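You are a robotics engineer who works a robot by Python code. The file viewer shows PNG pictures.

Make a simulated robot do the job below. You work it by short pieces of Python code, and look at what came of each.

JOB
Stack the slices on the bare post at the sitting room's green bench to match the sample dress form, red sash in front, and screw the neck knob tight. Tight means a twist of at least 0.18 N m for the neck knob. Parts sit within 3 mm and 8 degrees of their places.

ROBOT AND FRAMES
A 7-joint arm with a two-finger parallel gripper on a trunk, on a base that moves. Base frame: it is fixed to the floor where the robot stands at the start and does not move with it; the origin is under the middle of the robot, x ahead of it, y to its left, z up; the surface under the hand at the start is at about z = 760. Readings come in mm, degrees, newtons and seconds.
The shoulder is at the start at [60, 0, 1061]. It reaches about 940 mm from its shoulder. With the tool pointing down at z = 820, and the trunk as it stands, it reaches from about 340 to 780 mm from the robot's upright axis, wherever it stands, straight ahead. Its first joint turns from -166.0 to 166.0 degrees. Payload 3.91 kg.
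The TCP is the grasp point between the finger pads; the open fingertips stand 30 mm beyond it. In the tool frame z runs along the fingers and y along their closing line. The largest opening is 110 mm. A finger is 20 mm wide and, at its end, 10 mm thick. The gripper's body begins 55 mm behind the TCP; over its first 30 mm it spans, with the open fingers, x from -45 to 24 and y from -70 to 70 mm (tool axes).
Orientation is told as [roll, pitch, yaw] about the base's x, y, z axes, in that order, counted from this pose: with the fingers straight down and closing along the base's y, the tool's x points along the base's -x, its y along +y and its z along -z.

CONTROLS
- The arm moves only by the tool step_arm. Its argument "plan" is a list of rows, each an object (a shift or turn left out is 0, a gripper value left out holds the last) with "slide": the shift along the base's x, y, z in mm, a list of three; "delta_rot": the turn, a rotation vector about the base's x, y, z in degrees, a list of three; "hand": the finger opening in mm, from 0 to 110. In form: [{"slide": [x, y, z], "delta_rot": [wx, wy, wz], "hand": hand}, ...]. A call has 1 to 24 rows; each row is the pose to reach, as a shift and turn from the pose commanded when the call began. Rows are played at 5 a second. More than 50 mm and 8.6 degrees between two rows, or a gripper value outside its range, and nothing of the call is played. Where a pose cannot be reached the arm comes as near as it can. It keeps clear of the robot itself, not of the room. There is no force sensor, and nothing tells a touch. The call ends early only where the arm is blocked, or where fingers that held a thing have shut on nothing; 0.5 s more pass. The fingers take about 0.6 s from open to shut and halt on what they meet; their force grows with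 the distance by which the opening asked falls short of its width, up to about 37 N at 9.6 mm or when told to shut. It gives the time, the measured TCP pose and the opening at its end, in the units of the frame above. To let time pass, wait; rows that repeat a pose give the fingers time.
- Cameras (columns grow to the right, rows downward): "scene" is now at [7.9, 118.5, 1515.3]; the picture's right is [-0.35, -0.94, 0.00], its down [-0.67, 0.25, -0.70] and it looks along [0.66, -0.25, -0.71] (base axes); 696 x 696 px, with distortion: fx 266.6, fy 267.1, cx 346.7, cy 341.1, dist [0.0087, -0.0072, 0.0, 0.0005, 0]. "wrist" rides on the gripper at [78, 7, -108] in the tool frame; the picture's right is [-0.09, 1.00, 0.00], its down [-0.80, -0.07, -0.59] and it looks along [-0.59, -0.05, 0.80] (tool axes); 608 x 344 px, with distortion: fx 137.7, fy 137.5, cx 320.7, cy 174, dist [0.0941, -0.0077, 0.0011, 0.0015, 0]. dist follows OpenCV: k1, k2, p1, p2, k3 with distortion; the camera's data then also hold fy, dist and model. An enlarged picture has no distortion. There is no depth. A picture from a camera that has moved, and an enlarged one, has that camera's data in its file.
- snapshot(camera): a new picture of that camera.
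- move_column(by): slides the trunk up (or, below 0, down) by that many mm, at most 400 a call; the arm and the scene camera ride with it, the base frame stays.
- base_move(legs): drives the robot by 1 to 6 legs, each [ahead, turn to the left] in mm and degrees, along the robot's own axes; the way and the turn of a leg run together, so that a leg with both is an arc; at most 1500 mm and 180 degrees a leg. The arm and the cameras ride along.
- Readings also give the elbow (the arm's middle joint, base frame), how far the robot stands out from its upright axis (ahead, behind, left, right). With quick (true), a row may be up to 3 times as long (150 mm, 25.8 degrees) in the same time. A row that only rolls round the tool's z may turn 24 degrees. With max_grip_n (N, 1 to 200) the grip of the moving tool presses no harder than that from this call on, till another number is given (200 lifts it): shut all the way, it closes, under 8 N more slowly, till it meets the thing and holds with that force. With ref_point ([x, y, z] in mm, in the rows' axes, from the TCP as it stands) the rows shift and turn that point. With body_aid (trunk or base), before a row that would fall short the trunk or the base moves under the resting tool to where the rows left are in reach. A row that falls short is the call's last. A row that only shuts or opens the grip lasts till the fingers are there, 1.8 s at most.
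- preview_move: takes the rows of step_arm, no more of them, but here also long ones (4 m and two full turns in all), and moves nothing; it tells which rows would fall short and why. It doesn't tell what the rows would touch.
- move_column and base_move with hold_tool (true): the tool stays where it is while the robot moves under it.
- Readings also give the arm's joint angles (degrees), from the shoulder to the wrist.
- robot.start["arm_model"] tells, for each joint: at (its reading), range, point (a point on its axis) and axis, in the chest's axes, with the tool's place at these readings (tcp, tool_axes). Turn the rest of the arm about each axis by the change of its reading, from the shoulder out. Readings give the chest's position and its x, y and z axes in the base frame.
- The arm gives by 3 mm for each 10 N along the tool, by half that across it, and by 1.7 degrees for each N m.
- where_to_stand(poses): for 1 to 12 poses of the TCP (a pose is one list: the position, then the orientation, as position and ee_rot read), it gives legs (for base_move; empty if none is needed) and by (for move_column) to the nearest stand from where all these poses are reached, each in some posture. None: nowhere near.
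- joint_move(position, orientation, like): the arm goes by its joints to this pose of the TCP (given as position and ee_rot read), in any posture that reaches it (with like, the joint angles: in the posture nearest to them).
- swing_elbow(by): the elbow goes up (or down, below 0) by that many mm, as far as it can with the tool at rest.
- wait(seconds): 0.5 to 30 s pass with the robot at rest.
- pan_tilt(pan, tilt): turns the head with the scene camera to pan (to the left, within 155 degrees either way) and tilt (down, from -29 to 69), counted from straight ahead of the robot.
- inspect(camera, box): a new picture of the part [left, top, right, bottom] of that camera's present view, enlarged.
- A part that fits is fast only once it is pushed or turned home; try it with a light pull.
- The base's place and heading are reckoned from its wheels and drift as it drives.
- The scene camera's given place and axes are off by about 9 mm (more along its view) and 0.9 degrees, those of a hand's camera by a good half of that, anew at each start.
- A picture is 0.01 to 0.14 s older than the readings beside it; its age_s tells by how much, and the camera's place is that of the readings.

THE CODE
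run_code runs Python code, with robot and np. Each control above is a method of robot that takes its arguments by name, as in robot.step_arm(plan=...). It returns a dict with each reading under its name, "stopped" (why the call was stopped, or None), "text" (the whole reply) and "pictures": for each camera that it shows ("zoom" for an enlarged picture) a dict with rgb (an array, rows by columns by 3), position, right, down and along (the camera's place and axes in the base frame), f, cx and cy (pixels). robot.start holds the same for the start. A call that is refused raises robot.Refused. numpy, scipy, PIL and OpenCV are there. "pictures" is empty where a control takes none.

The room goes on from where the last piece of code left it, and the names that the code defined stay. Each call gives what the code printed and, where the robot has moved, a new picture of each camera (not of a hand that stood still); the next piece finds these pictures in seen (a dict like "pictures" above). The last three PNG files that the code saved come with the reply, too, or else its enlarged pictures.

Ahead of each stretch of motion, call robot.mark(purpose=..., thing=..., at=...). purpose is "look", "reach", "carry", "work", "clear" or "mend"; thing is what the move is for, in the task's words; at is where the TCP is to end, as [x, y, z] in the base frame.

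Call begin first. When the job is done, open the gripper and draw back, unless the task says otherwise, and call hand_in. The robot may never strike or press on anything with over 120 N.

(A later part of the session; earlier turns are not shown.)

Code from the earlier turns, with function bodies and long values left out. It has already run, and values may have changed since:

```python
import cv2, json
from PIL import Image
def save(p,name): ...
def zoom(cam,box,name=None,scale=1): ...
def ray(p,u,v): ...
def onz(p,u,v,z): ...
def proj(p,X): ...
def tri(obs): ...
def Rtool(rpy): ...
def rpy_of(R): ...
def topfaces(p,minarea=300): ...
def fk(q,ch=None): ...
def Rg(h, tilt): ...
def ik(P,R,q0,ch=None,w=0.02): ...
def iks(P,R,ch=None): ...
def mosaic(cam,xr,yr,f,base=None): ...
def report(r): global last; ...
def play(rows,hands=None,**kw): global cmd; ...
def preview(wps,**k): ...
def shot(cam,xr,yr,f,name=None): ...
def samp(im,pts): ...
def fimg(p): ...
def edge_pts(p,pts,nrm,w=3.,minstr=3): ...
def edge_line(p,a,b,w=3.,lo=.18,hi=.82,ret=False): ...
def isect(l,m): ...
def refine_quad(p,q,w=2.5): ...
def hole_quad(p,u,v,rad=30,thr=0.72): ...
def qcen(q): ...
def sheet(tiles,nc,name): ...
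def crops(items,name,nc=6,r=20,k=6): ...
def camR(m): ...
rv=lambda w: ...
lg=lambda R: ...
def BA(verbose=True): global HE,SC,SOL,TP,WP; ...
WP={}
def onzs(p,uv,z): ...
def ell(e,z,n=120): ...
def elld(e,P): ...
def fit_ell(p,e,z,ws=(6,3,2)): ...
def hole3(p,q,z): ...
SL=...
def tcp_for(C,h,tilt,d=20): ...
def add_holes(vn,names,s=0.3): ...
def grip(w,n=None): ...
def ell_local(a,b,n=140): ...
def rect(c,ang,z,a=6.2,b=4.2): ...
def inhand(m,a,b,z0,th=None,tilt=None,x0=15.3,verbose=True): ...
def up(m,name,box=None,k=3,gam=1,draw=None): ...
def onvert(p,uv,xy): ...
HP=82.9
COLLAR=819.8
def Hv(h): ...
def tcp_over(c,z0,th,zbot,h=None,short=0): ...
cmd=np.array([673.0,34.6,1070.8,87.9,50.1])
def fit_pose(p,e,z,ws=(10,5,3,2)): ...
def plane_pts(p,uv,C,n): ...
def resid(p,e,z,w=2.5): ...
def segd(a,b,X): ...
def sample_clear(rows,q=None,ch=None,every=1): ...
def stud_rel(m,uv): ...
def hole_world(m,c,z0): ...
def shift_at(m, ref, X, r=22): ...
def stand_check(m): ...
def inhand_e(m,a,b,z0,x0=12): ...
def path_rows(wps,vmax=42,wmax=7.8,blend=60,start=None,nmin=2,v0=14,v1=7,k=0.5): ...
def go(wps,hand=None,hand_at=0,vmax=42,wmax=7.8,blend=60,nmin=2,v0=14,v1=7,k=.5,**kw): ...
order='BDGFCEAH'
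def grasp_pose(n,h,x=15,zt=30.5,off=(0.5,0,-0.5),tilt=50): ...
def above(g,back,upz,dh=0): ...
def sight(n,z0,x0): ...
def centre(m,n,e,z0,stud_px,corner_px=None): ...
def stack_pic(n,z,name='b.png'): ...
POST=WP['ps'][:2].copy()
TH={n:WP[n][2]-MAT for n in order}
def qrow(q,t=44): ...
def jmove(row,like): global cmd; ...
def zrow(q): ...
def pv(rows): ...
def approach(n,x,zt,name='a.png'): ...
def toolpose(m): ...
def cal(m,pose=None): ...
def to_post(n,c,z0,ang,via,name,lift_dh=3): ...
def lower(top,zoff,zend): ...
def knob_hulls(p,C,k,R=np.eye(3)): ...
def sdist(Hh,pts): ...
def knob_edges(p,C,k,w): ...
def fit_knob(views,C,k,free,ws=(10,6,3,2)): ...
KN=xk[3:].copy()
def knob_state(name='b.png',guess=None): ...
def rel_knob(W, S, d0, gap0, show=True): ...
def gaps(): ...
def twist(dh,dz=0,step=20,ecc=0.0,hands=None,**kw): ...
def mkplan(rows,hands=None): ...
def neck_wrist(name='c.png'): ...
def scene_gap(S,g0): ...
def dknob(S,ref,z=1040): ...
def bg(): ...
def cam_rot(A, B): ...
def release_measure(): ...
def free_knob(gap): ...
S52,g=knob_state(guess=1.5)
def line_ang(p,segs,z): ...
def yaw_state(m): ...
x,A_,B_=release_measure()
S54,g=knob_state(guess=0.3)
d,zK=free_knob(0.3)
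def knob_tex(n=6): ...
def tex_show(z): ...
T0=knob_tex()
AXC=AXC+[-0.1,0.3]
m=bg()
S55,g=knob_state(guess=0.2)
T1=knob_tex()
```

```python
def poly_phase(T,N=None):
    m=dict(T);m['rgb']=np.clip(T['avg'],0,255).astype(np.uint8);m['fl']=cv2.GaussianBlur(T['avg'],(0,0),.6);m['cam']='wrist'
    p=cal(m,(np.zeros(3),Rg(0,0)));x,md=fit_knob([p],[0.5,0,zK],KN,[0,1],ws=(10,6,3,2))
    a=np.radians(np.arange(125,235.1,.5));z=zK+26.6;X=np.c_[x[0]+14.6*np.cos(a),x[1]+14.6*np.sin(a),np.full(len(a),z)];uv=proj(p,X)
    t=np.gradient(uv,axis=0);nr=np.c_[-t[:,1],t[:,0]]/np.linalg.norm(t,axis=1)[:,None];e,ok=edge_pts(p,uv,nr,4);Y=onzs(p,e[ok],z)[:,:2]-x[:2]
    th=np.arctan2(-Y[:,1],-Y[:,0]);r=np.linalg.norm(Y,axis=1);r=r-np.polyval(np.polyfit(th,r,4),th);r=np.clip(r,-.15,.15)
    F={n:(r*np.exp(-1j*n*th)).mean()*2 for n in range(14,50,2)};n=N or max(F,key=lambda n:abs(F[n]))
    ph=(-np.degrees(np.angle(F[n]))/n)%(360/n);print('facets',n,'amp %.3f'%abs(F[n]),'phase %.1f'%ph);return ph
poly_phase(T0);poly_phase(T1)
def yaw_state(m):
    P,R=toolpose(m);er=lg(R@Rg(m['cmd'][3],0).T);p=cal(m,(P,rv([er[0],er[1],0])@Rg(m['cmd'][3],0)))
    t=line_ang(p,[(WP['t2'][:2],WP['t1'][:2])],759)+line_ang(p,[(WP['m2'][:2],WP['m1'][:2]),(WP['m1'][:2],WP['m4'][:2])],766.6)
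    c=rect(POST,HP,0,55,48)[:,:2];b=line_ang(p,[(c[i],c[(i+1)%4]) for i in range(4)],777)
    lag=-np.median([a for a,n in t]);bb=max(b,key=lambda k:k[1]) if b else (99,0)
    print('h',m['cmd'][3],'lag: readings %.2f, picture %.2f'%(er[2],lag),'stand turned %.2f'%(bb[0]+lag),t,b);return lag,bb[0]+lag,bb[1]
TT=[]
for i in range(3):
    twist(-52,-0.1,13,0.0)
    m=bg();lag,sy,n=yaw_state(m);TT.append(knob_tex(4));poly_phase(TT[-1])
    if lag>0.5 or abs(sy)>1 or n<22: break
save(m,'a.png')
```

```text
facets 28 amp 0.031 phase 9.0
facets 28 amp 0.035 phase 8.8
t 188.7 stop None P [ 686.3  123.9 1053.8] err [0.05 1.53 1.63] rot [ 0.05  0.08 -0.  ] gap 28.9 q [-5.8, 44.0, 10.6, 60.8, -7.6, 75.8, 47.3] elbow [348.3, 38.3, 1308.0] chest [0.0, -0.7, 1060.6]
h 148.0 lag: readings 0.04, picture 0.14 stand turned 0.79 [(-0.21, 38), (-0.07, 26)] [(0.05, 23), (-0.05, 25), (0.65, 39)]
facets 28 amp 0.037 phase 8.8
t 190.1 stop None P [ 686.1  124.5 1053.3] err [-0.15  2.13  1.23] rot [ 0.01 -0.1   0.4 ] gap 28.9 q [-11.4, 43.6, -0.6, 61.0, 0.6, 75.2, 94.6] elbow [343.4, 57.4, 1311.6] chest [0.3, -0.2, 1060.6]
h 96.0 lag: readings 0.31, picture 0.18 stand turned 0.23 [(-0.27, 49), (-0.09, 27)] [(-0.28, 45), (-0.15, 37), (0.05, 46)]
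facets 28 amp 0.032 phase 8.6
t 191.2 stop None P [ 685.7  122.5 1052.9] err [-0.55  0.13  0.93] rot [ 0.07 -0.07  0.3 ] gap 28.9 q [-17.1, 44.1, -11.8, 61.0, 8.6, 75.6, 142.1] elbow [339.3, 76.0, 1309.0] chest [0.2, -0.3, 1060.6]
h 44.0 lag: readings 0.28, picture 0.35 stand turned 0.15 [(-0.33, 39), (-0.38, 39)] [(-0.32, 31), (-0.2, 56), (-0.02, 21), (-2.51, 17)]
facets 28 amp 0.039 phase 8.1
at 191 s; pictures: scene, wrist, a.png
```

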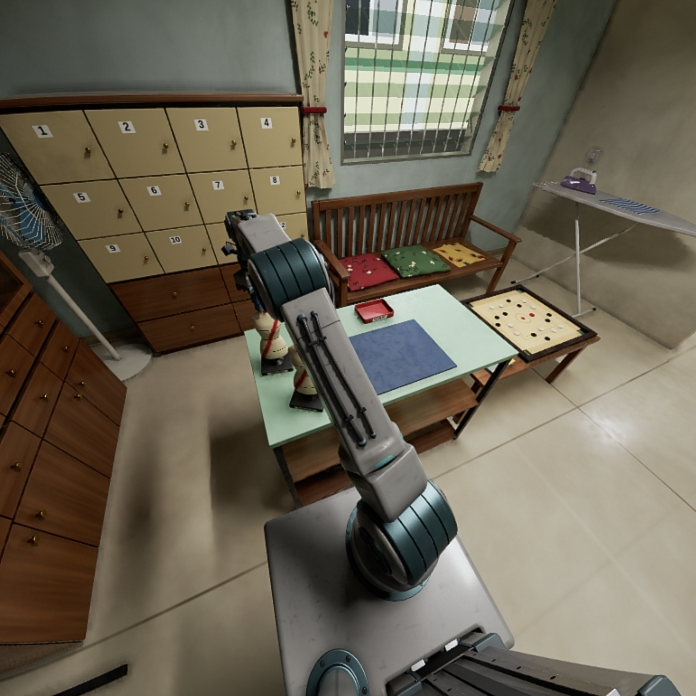

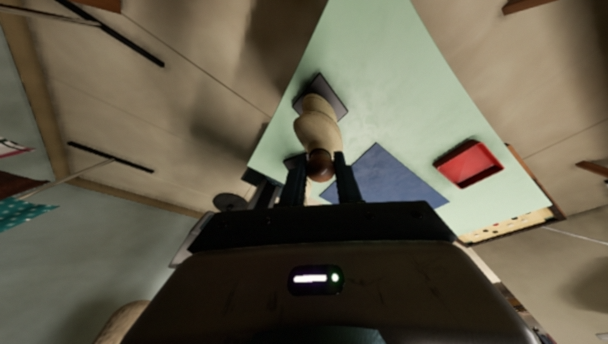

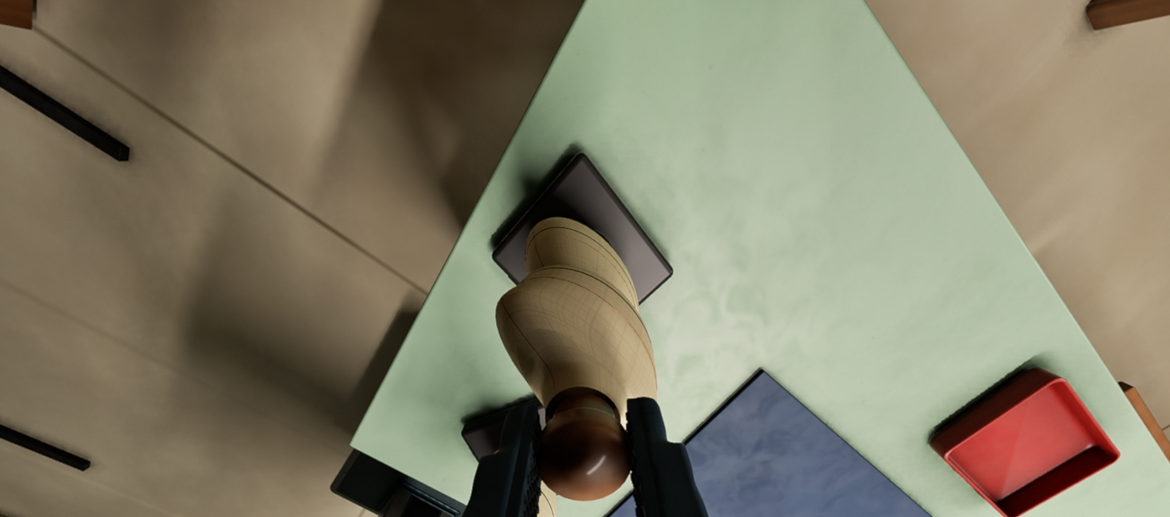

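```python
twist(-18,0,9,0.0)
m=bg();lag,sy,n=yaw_state(m);TT.append(knob_tex(4));poly_phase(TT[-1]);save(m,'a.png')
```

```text
t 192.1 stop None P [ 686.2  122.9 1052.6] err [-0.05  0.53  0.63] rot [ 0.09 -0.18  0.6 ] gap 28.9 q [-18.9, 44.6, -15.6, 60.8, 11.4, 76.0, 158.4] elbow [337.6, 86.4, 1306.9] chest [-0.1, -0.4, 1060.7]
h 26.0 lag: readings 0.53, picture 0.55 stand turned 0.18 [(-0.55, 40), (-0.26, 23), (-0.57, 58)] [(-0.37, 56), (-0.37, 26)]
facets 28 amp 0.039 phase 12.2
at 192 s; pictures: scene, wrist, a.png
```

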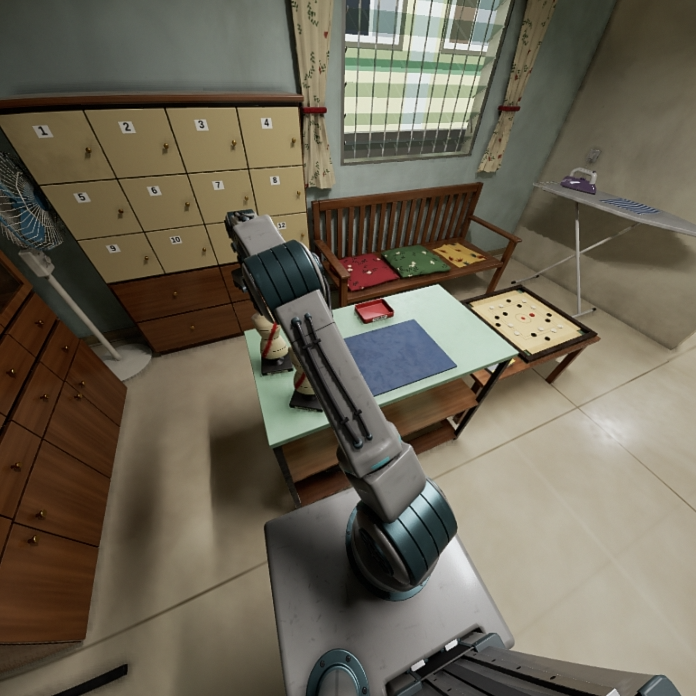

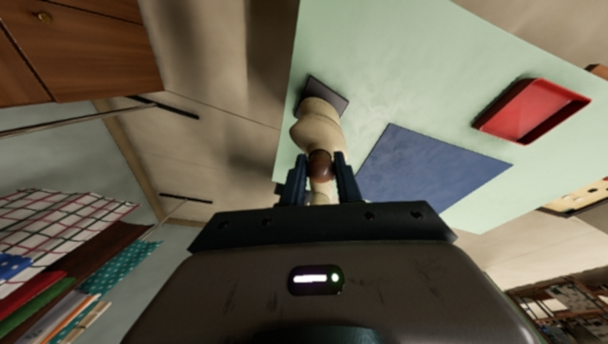

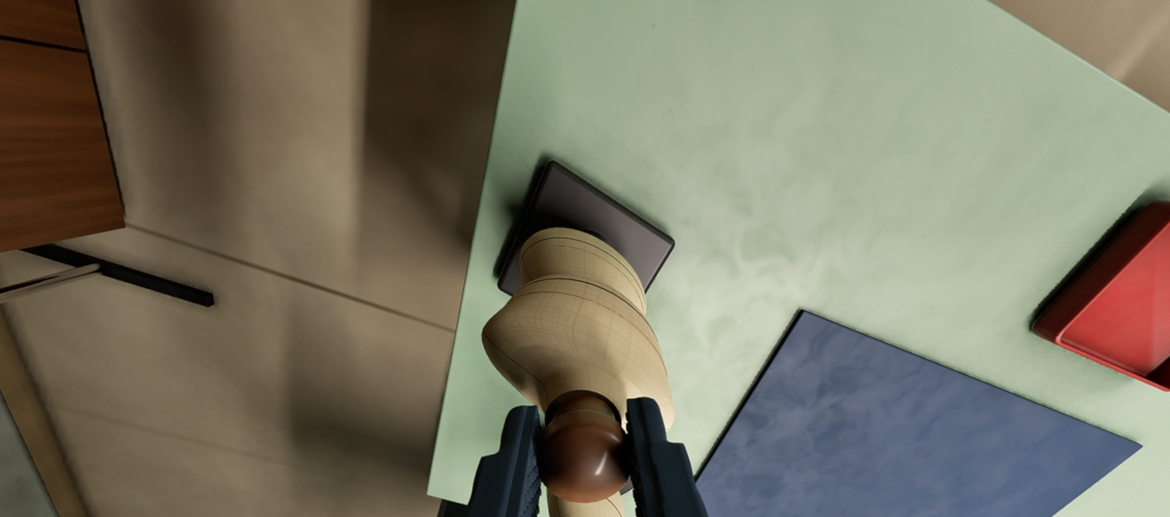

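```python
x,A_,B_=release_measure();yaw_state(B_);print('twist from spring-back',-x[2]/1.7)
Tr=knob_tex(4);poly_phase(Tr)
tiles=[cv2.resize(np.vstack([(255*(T['avg']/255)**.6).astype(np.uint8)[40:320,170:430],np.dstack([tex_show(T)]*3)[40:320,170:430]]),None,fx=1.2,fy=1.2) for T in [T1]+TT+[Tr]]
sheet(tiles,6,'tex.png')
```

```text
t 192.7 stop None P [ 686.4  123.3 1051.4] err [ 0.15  0.93 -0.57] rot [-0.13  0.05  0.1 ] gap 43.6 q [-19.1, 44.7, -15.8, 60.6, 11.2, 76.1, 158.9] elbow [338.1, 85.9, 1309.1] chest [0.0, -0.5, 1060.6]
turn [-0.254, 0.082, -0.371] shift [-0.4  -0.44 -0.57] 28 pts, median 0.1
h 26.0 lag: readings 0.12, picture 0.13 stand turned 0.12 [(-0.1, 38), (-0.16, 57)] [(-0.12, 30), (-0.01, 55), (-0.43, 27)]
twist from spring-back 0.2184396689627618
facets 28 amp 0.037 phase 0.2
at 193 s; pictures: scene, wrist, tex.png
```

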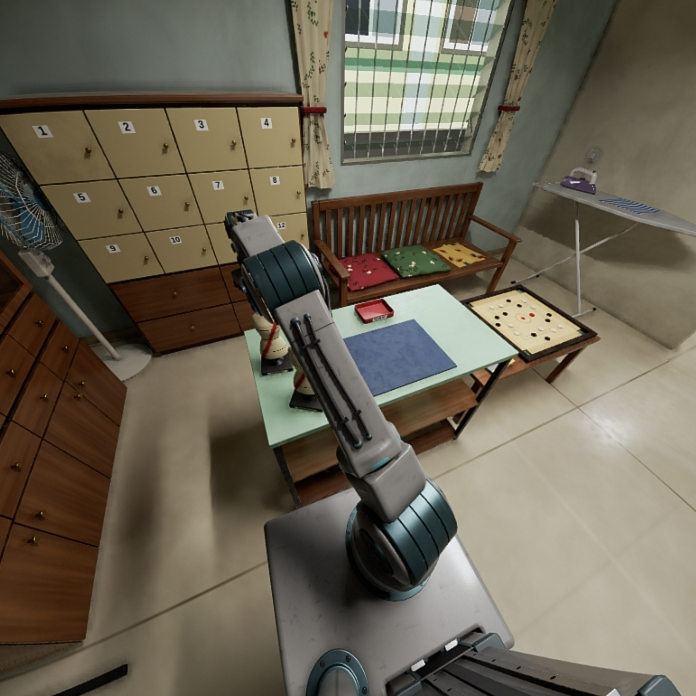

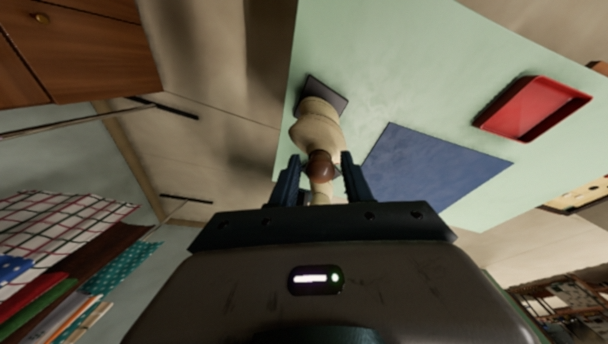

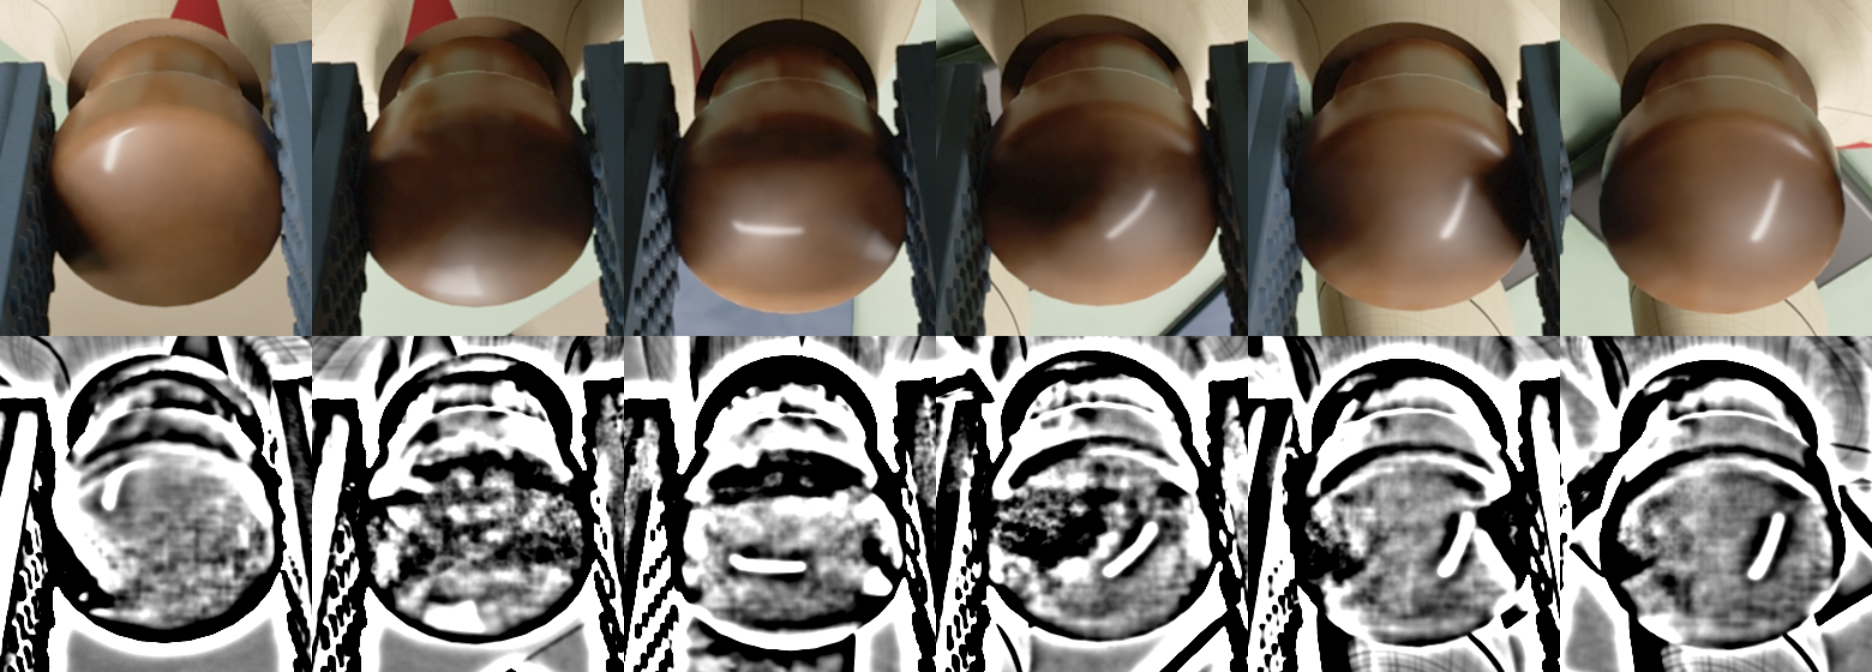

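```python
twist(70,0,23.5,0.0)
p0=poly_phase(knob_tex(4),28)
grip(0,28)
m0=bg();yaw_state(m0);p1=poly_phase(knob_tex(4),28)
twist(-19,0,6.5,0.0)
m=bg();lag,sy,n=yaw_state(m);p2=poly_phase(knob_tex(4),28)
if abs(sy)<1:
    twist(-19,0,6.5,0.0)
    m=bg();lag,sy,n=yaw_state(m);p3=poly_phase(knob_tex(4),28)
save(m,'a.png')
```

```text
t 193.7 stop None P [ 686.4  125.1 1053.2] err [0.15 2.73 1.23] rot [-0.37 -0.34  0.2 ] gap 43.6 q [-11.3, 43.7, 0.0, 60.7, -0.3, 75.3, 95.2] elbow [343.4, 55.5, 1308.1] chest [0.2, -0.2, 1060.5]
facets 28 amp 0.044 phase 7.0
t 194.4 stop None P [ 686.6  123.9 1052.2] err [0.35 1.53 0.23] rot [-0.38 -0.24  0.2 ] gap 28.1 q [-11.3, 43.6, -0.1, 60.9, -0.3, 75.3, 95.2] elbow [343.4, 55.5, 1308.1] chest [0.1, -0.4, 1060.5]
h 96.0 lag: readings 0.15, picture 0.10 stand turned 0.30 [(-0.12, 49), (-0.08, 27)] [(-0.12, 42), (-0.04, 37), (0.2, 46)]
facets 28 amp 0.039 phase 7.3
t 195.5 stop None P [ 686.7  123.6 1052.2] err [0.45 1.23 0.23] rot [ 0.05 -0.22  0.7 ] gap 28.0 q [-13.2, 43.6, -3.9, 61.0, 2.8, 75.3, 111.8] elbow [345.2, 62.8, 1308.9] chest [0.2, -0.4, 1060.5]
h 77.0 lag: readings 0.75, picture 0.74 stand turned -0.05 [(-0.74, 48)] [(-0.84, 31), (-0.79, 55), (-1.33, 34)]
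facets 28 amp 0.032 phase 3.0
t 196.4 stop None P [ 685.9  123.4 1051.9] err [-0.35  1.03 -0.07] rot [-0.02 -0.22  0.6 ] gap 28.1 q [-15.3, 43.7, -8.1, 61.2, 5.7, 75.2, 129.3] elbow [340.9, 69.1, 1310.3] chest [0.1, -0.3, 1060.5]
h 58.0 lag: readings 0.65, picture 0.83 stand turned 0.03 [(-0.83, 39), (-0.84, 24)] [(-0.81, 24), (-0.8, 56), (-0.6, 15), (-3.31, 24)]
facets 28 amp 0.028 phase 9.8
at 196 s; pictures: scene, wrist, a.png
```

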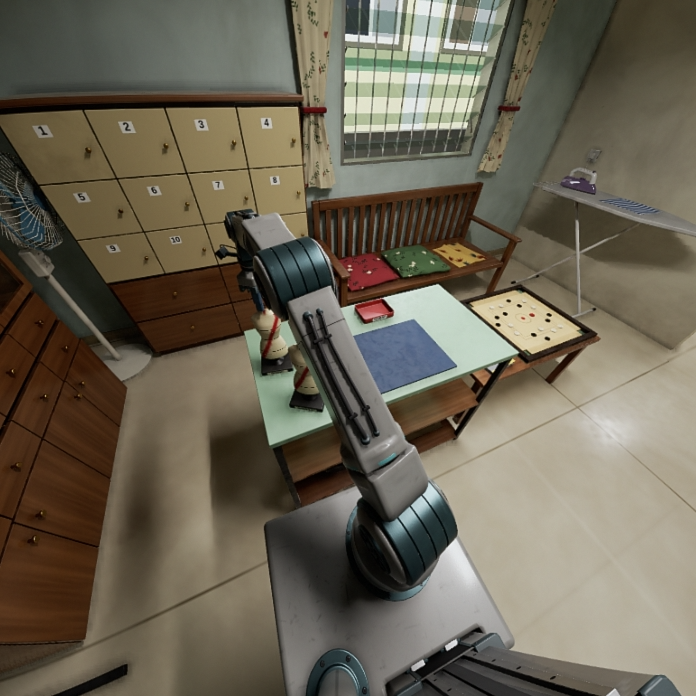

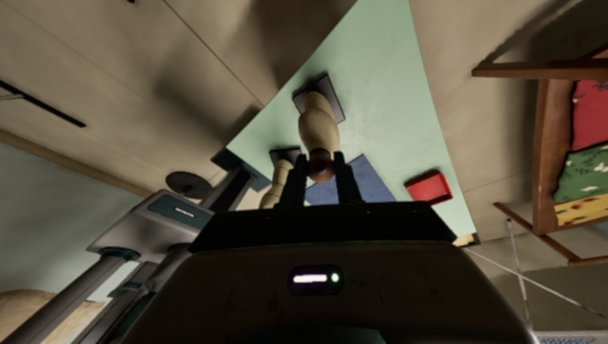

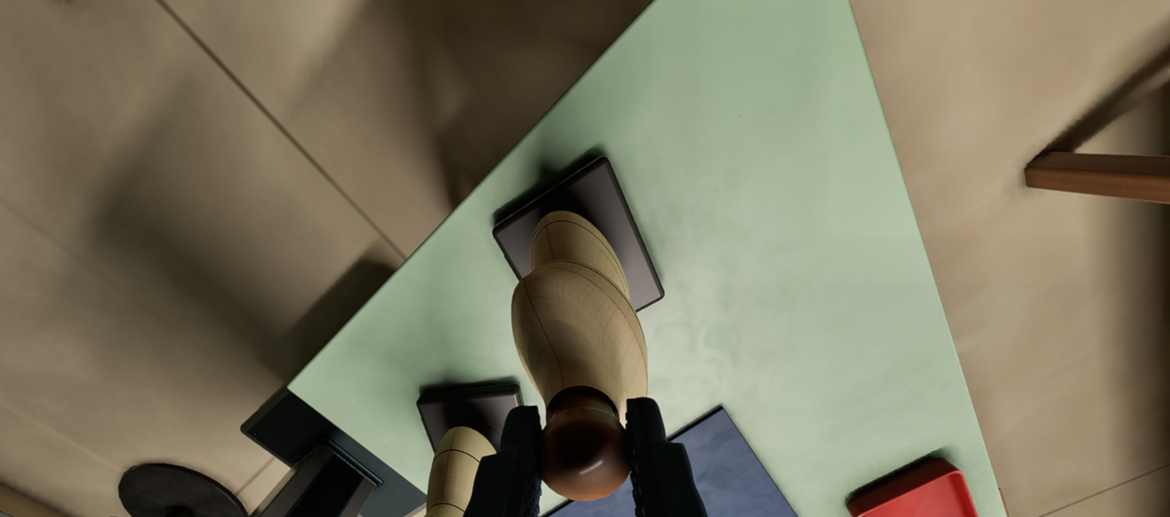

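```python
robot.mark(purpose='clear',thing='neck knob',at=[600,-150,1130])
x,A_,B_=release_measure();yaw_state(B_);print('twist from spring-back',-x[2]/1.7);poly_phase(knob_tex(4),28)
assert -x[2]/1.7>0.28
go([above(cmd,0,75),[600,-150,1135,85,0]],blend=30,v0=12,v1=12)
SF=shot('scene',(-0.42,0.02),(-0.26,0.3),1600);up(SF,'final.png',k=1.7,gam=.8)
s=cal(SF);scene_gap(SF,0);stand_check(SF)
z=COLLAR+0.4;dr=[]
for n in order:
    z+=TH[n]+.1;dr.append(proj(s,ell([686.6,123.1,*SL[n][1:],HP],z)))
up(SF,'final2.png',(70,90,350,620),k=2.6,gam=.8,draw=dr);
```

```text
t 196.9 stop None P [ 685.9  123.  1051.4] err [-0.35  0.63 -0.57] rot [-0.02 -0.22  0.1 ] gap 44.5 q [-15.3, 43.8, -8.2, 61.3, 5.8, 75.1, 129.8] elbow [340.9, 69.1, 1310.3] chest [0.2, -0.4, 1060.4]
turn [-0.005, 0.031, -0.713] shift [-0.57  0.1  -1.42] 25 pts, median 0.18
h 58.0 lag: readings 0.11, picture 0.11 stand turned 0.05 [(-0.11, 39), (-0.12, 24)] [(-0.24, 17), (-0.06, 55), (0.01, 15), (-1.91, 23)]
twist from spring-back 0.4194541809735928
facets 28 amp 0.022 phase 10.6
t 199.5 stop None P [ 600.7 -149.2 1135.9] err [0.7 0.8 0.9] rot [ 0.07 -0.31  0.3 ] gap 44.5 q [10.0, 27.8, -8.4, 75.0, 4.2, 77.3, 76.4] elbow [268.1, -43.8, 1377.8] chest [0.2, -0.7, 1060.5]
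scene gap 0.18 y 122.61 [-1.57  0.77] 0.28
[('stud', None), ('label', (array([-0.78, -0.12], dtype=float32), 0.98)), ('corner', (array([-0.51, -0.19], dtype=float32), 0.999)), ('sample', (array([-0.51, -0.61], dtype=float32), 0.889))]
at 199 s; pictures: scene, wrist, final.png, final2.png
```

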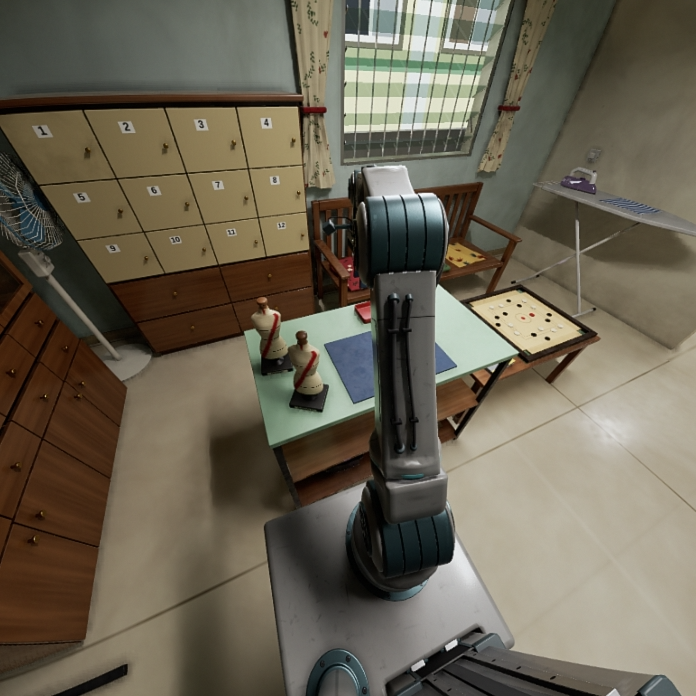

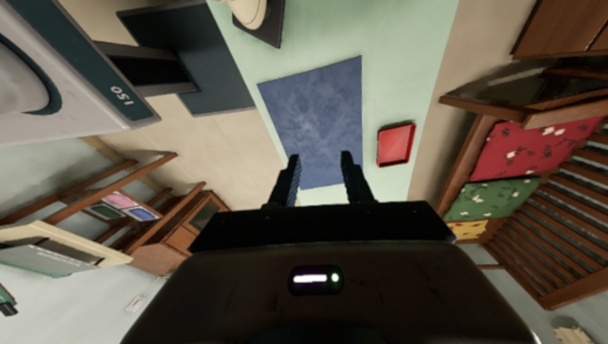

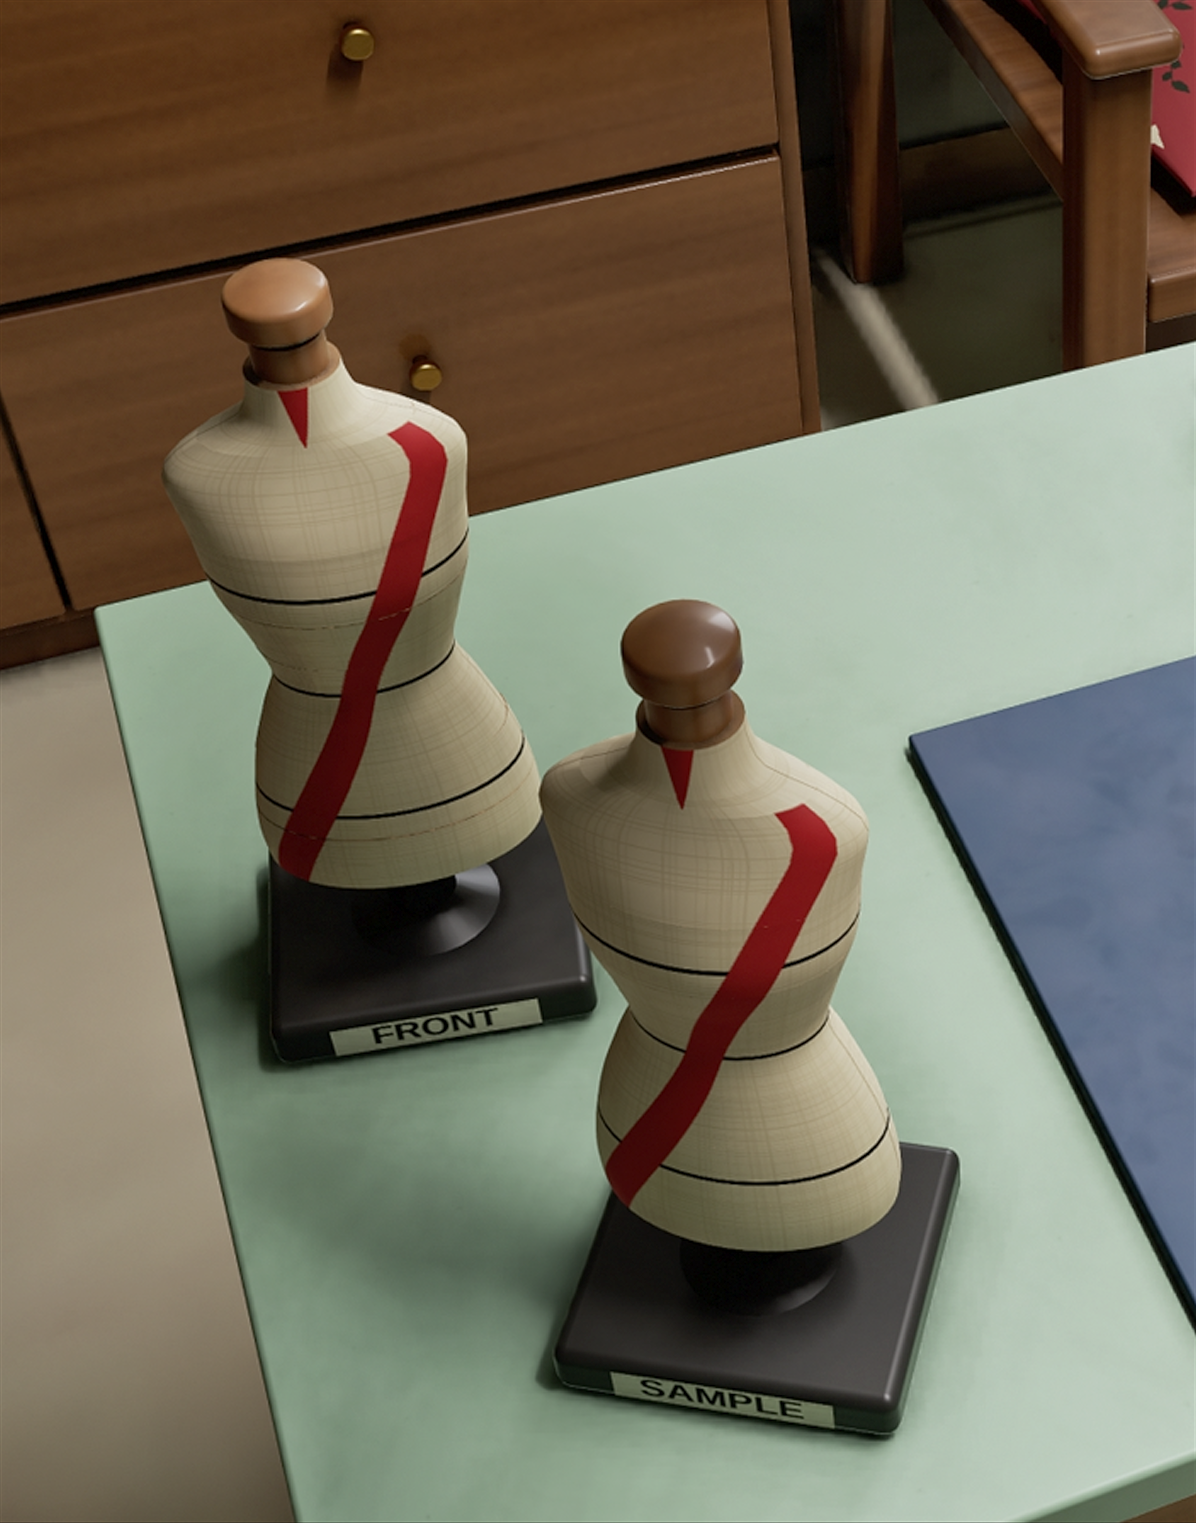

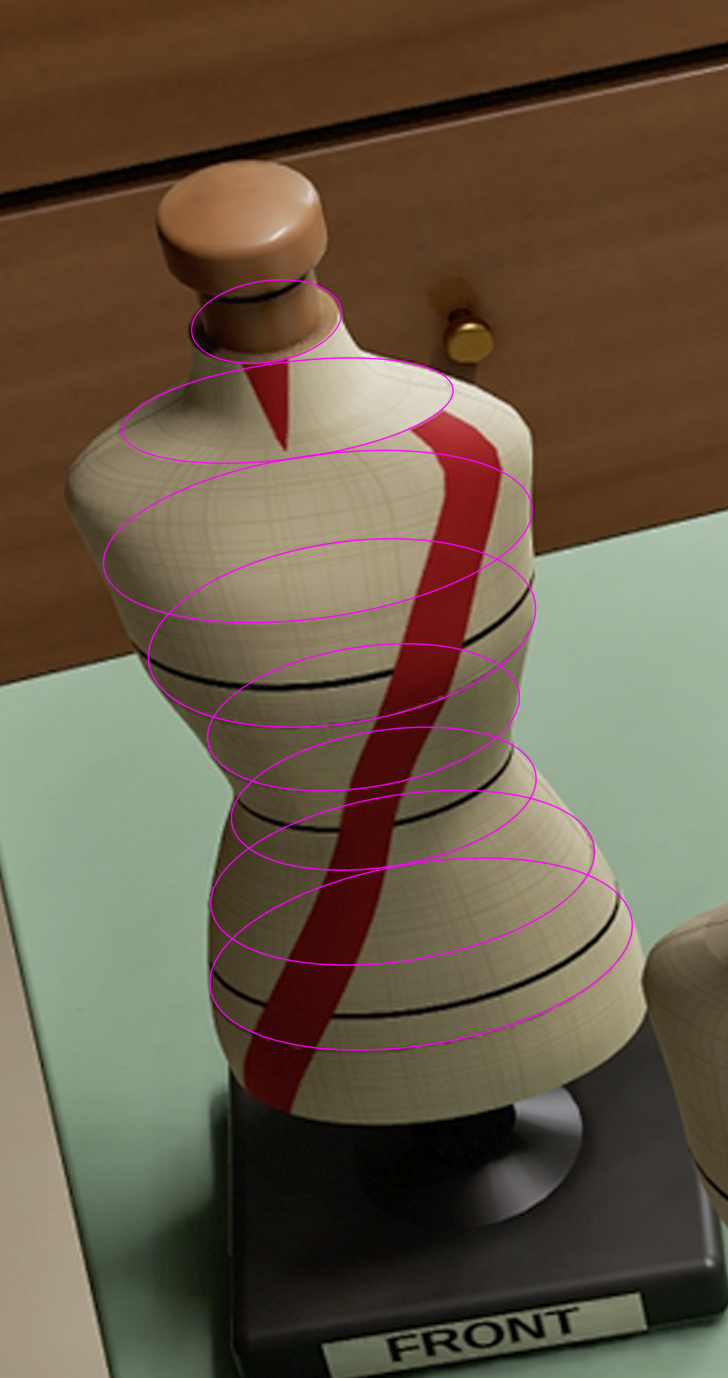

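Request:
hand_in()

```text
Handed in.
```

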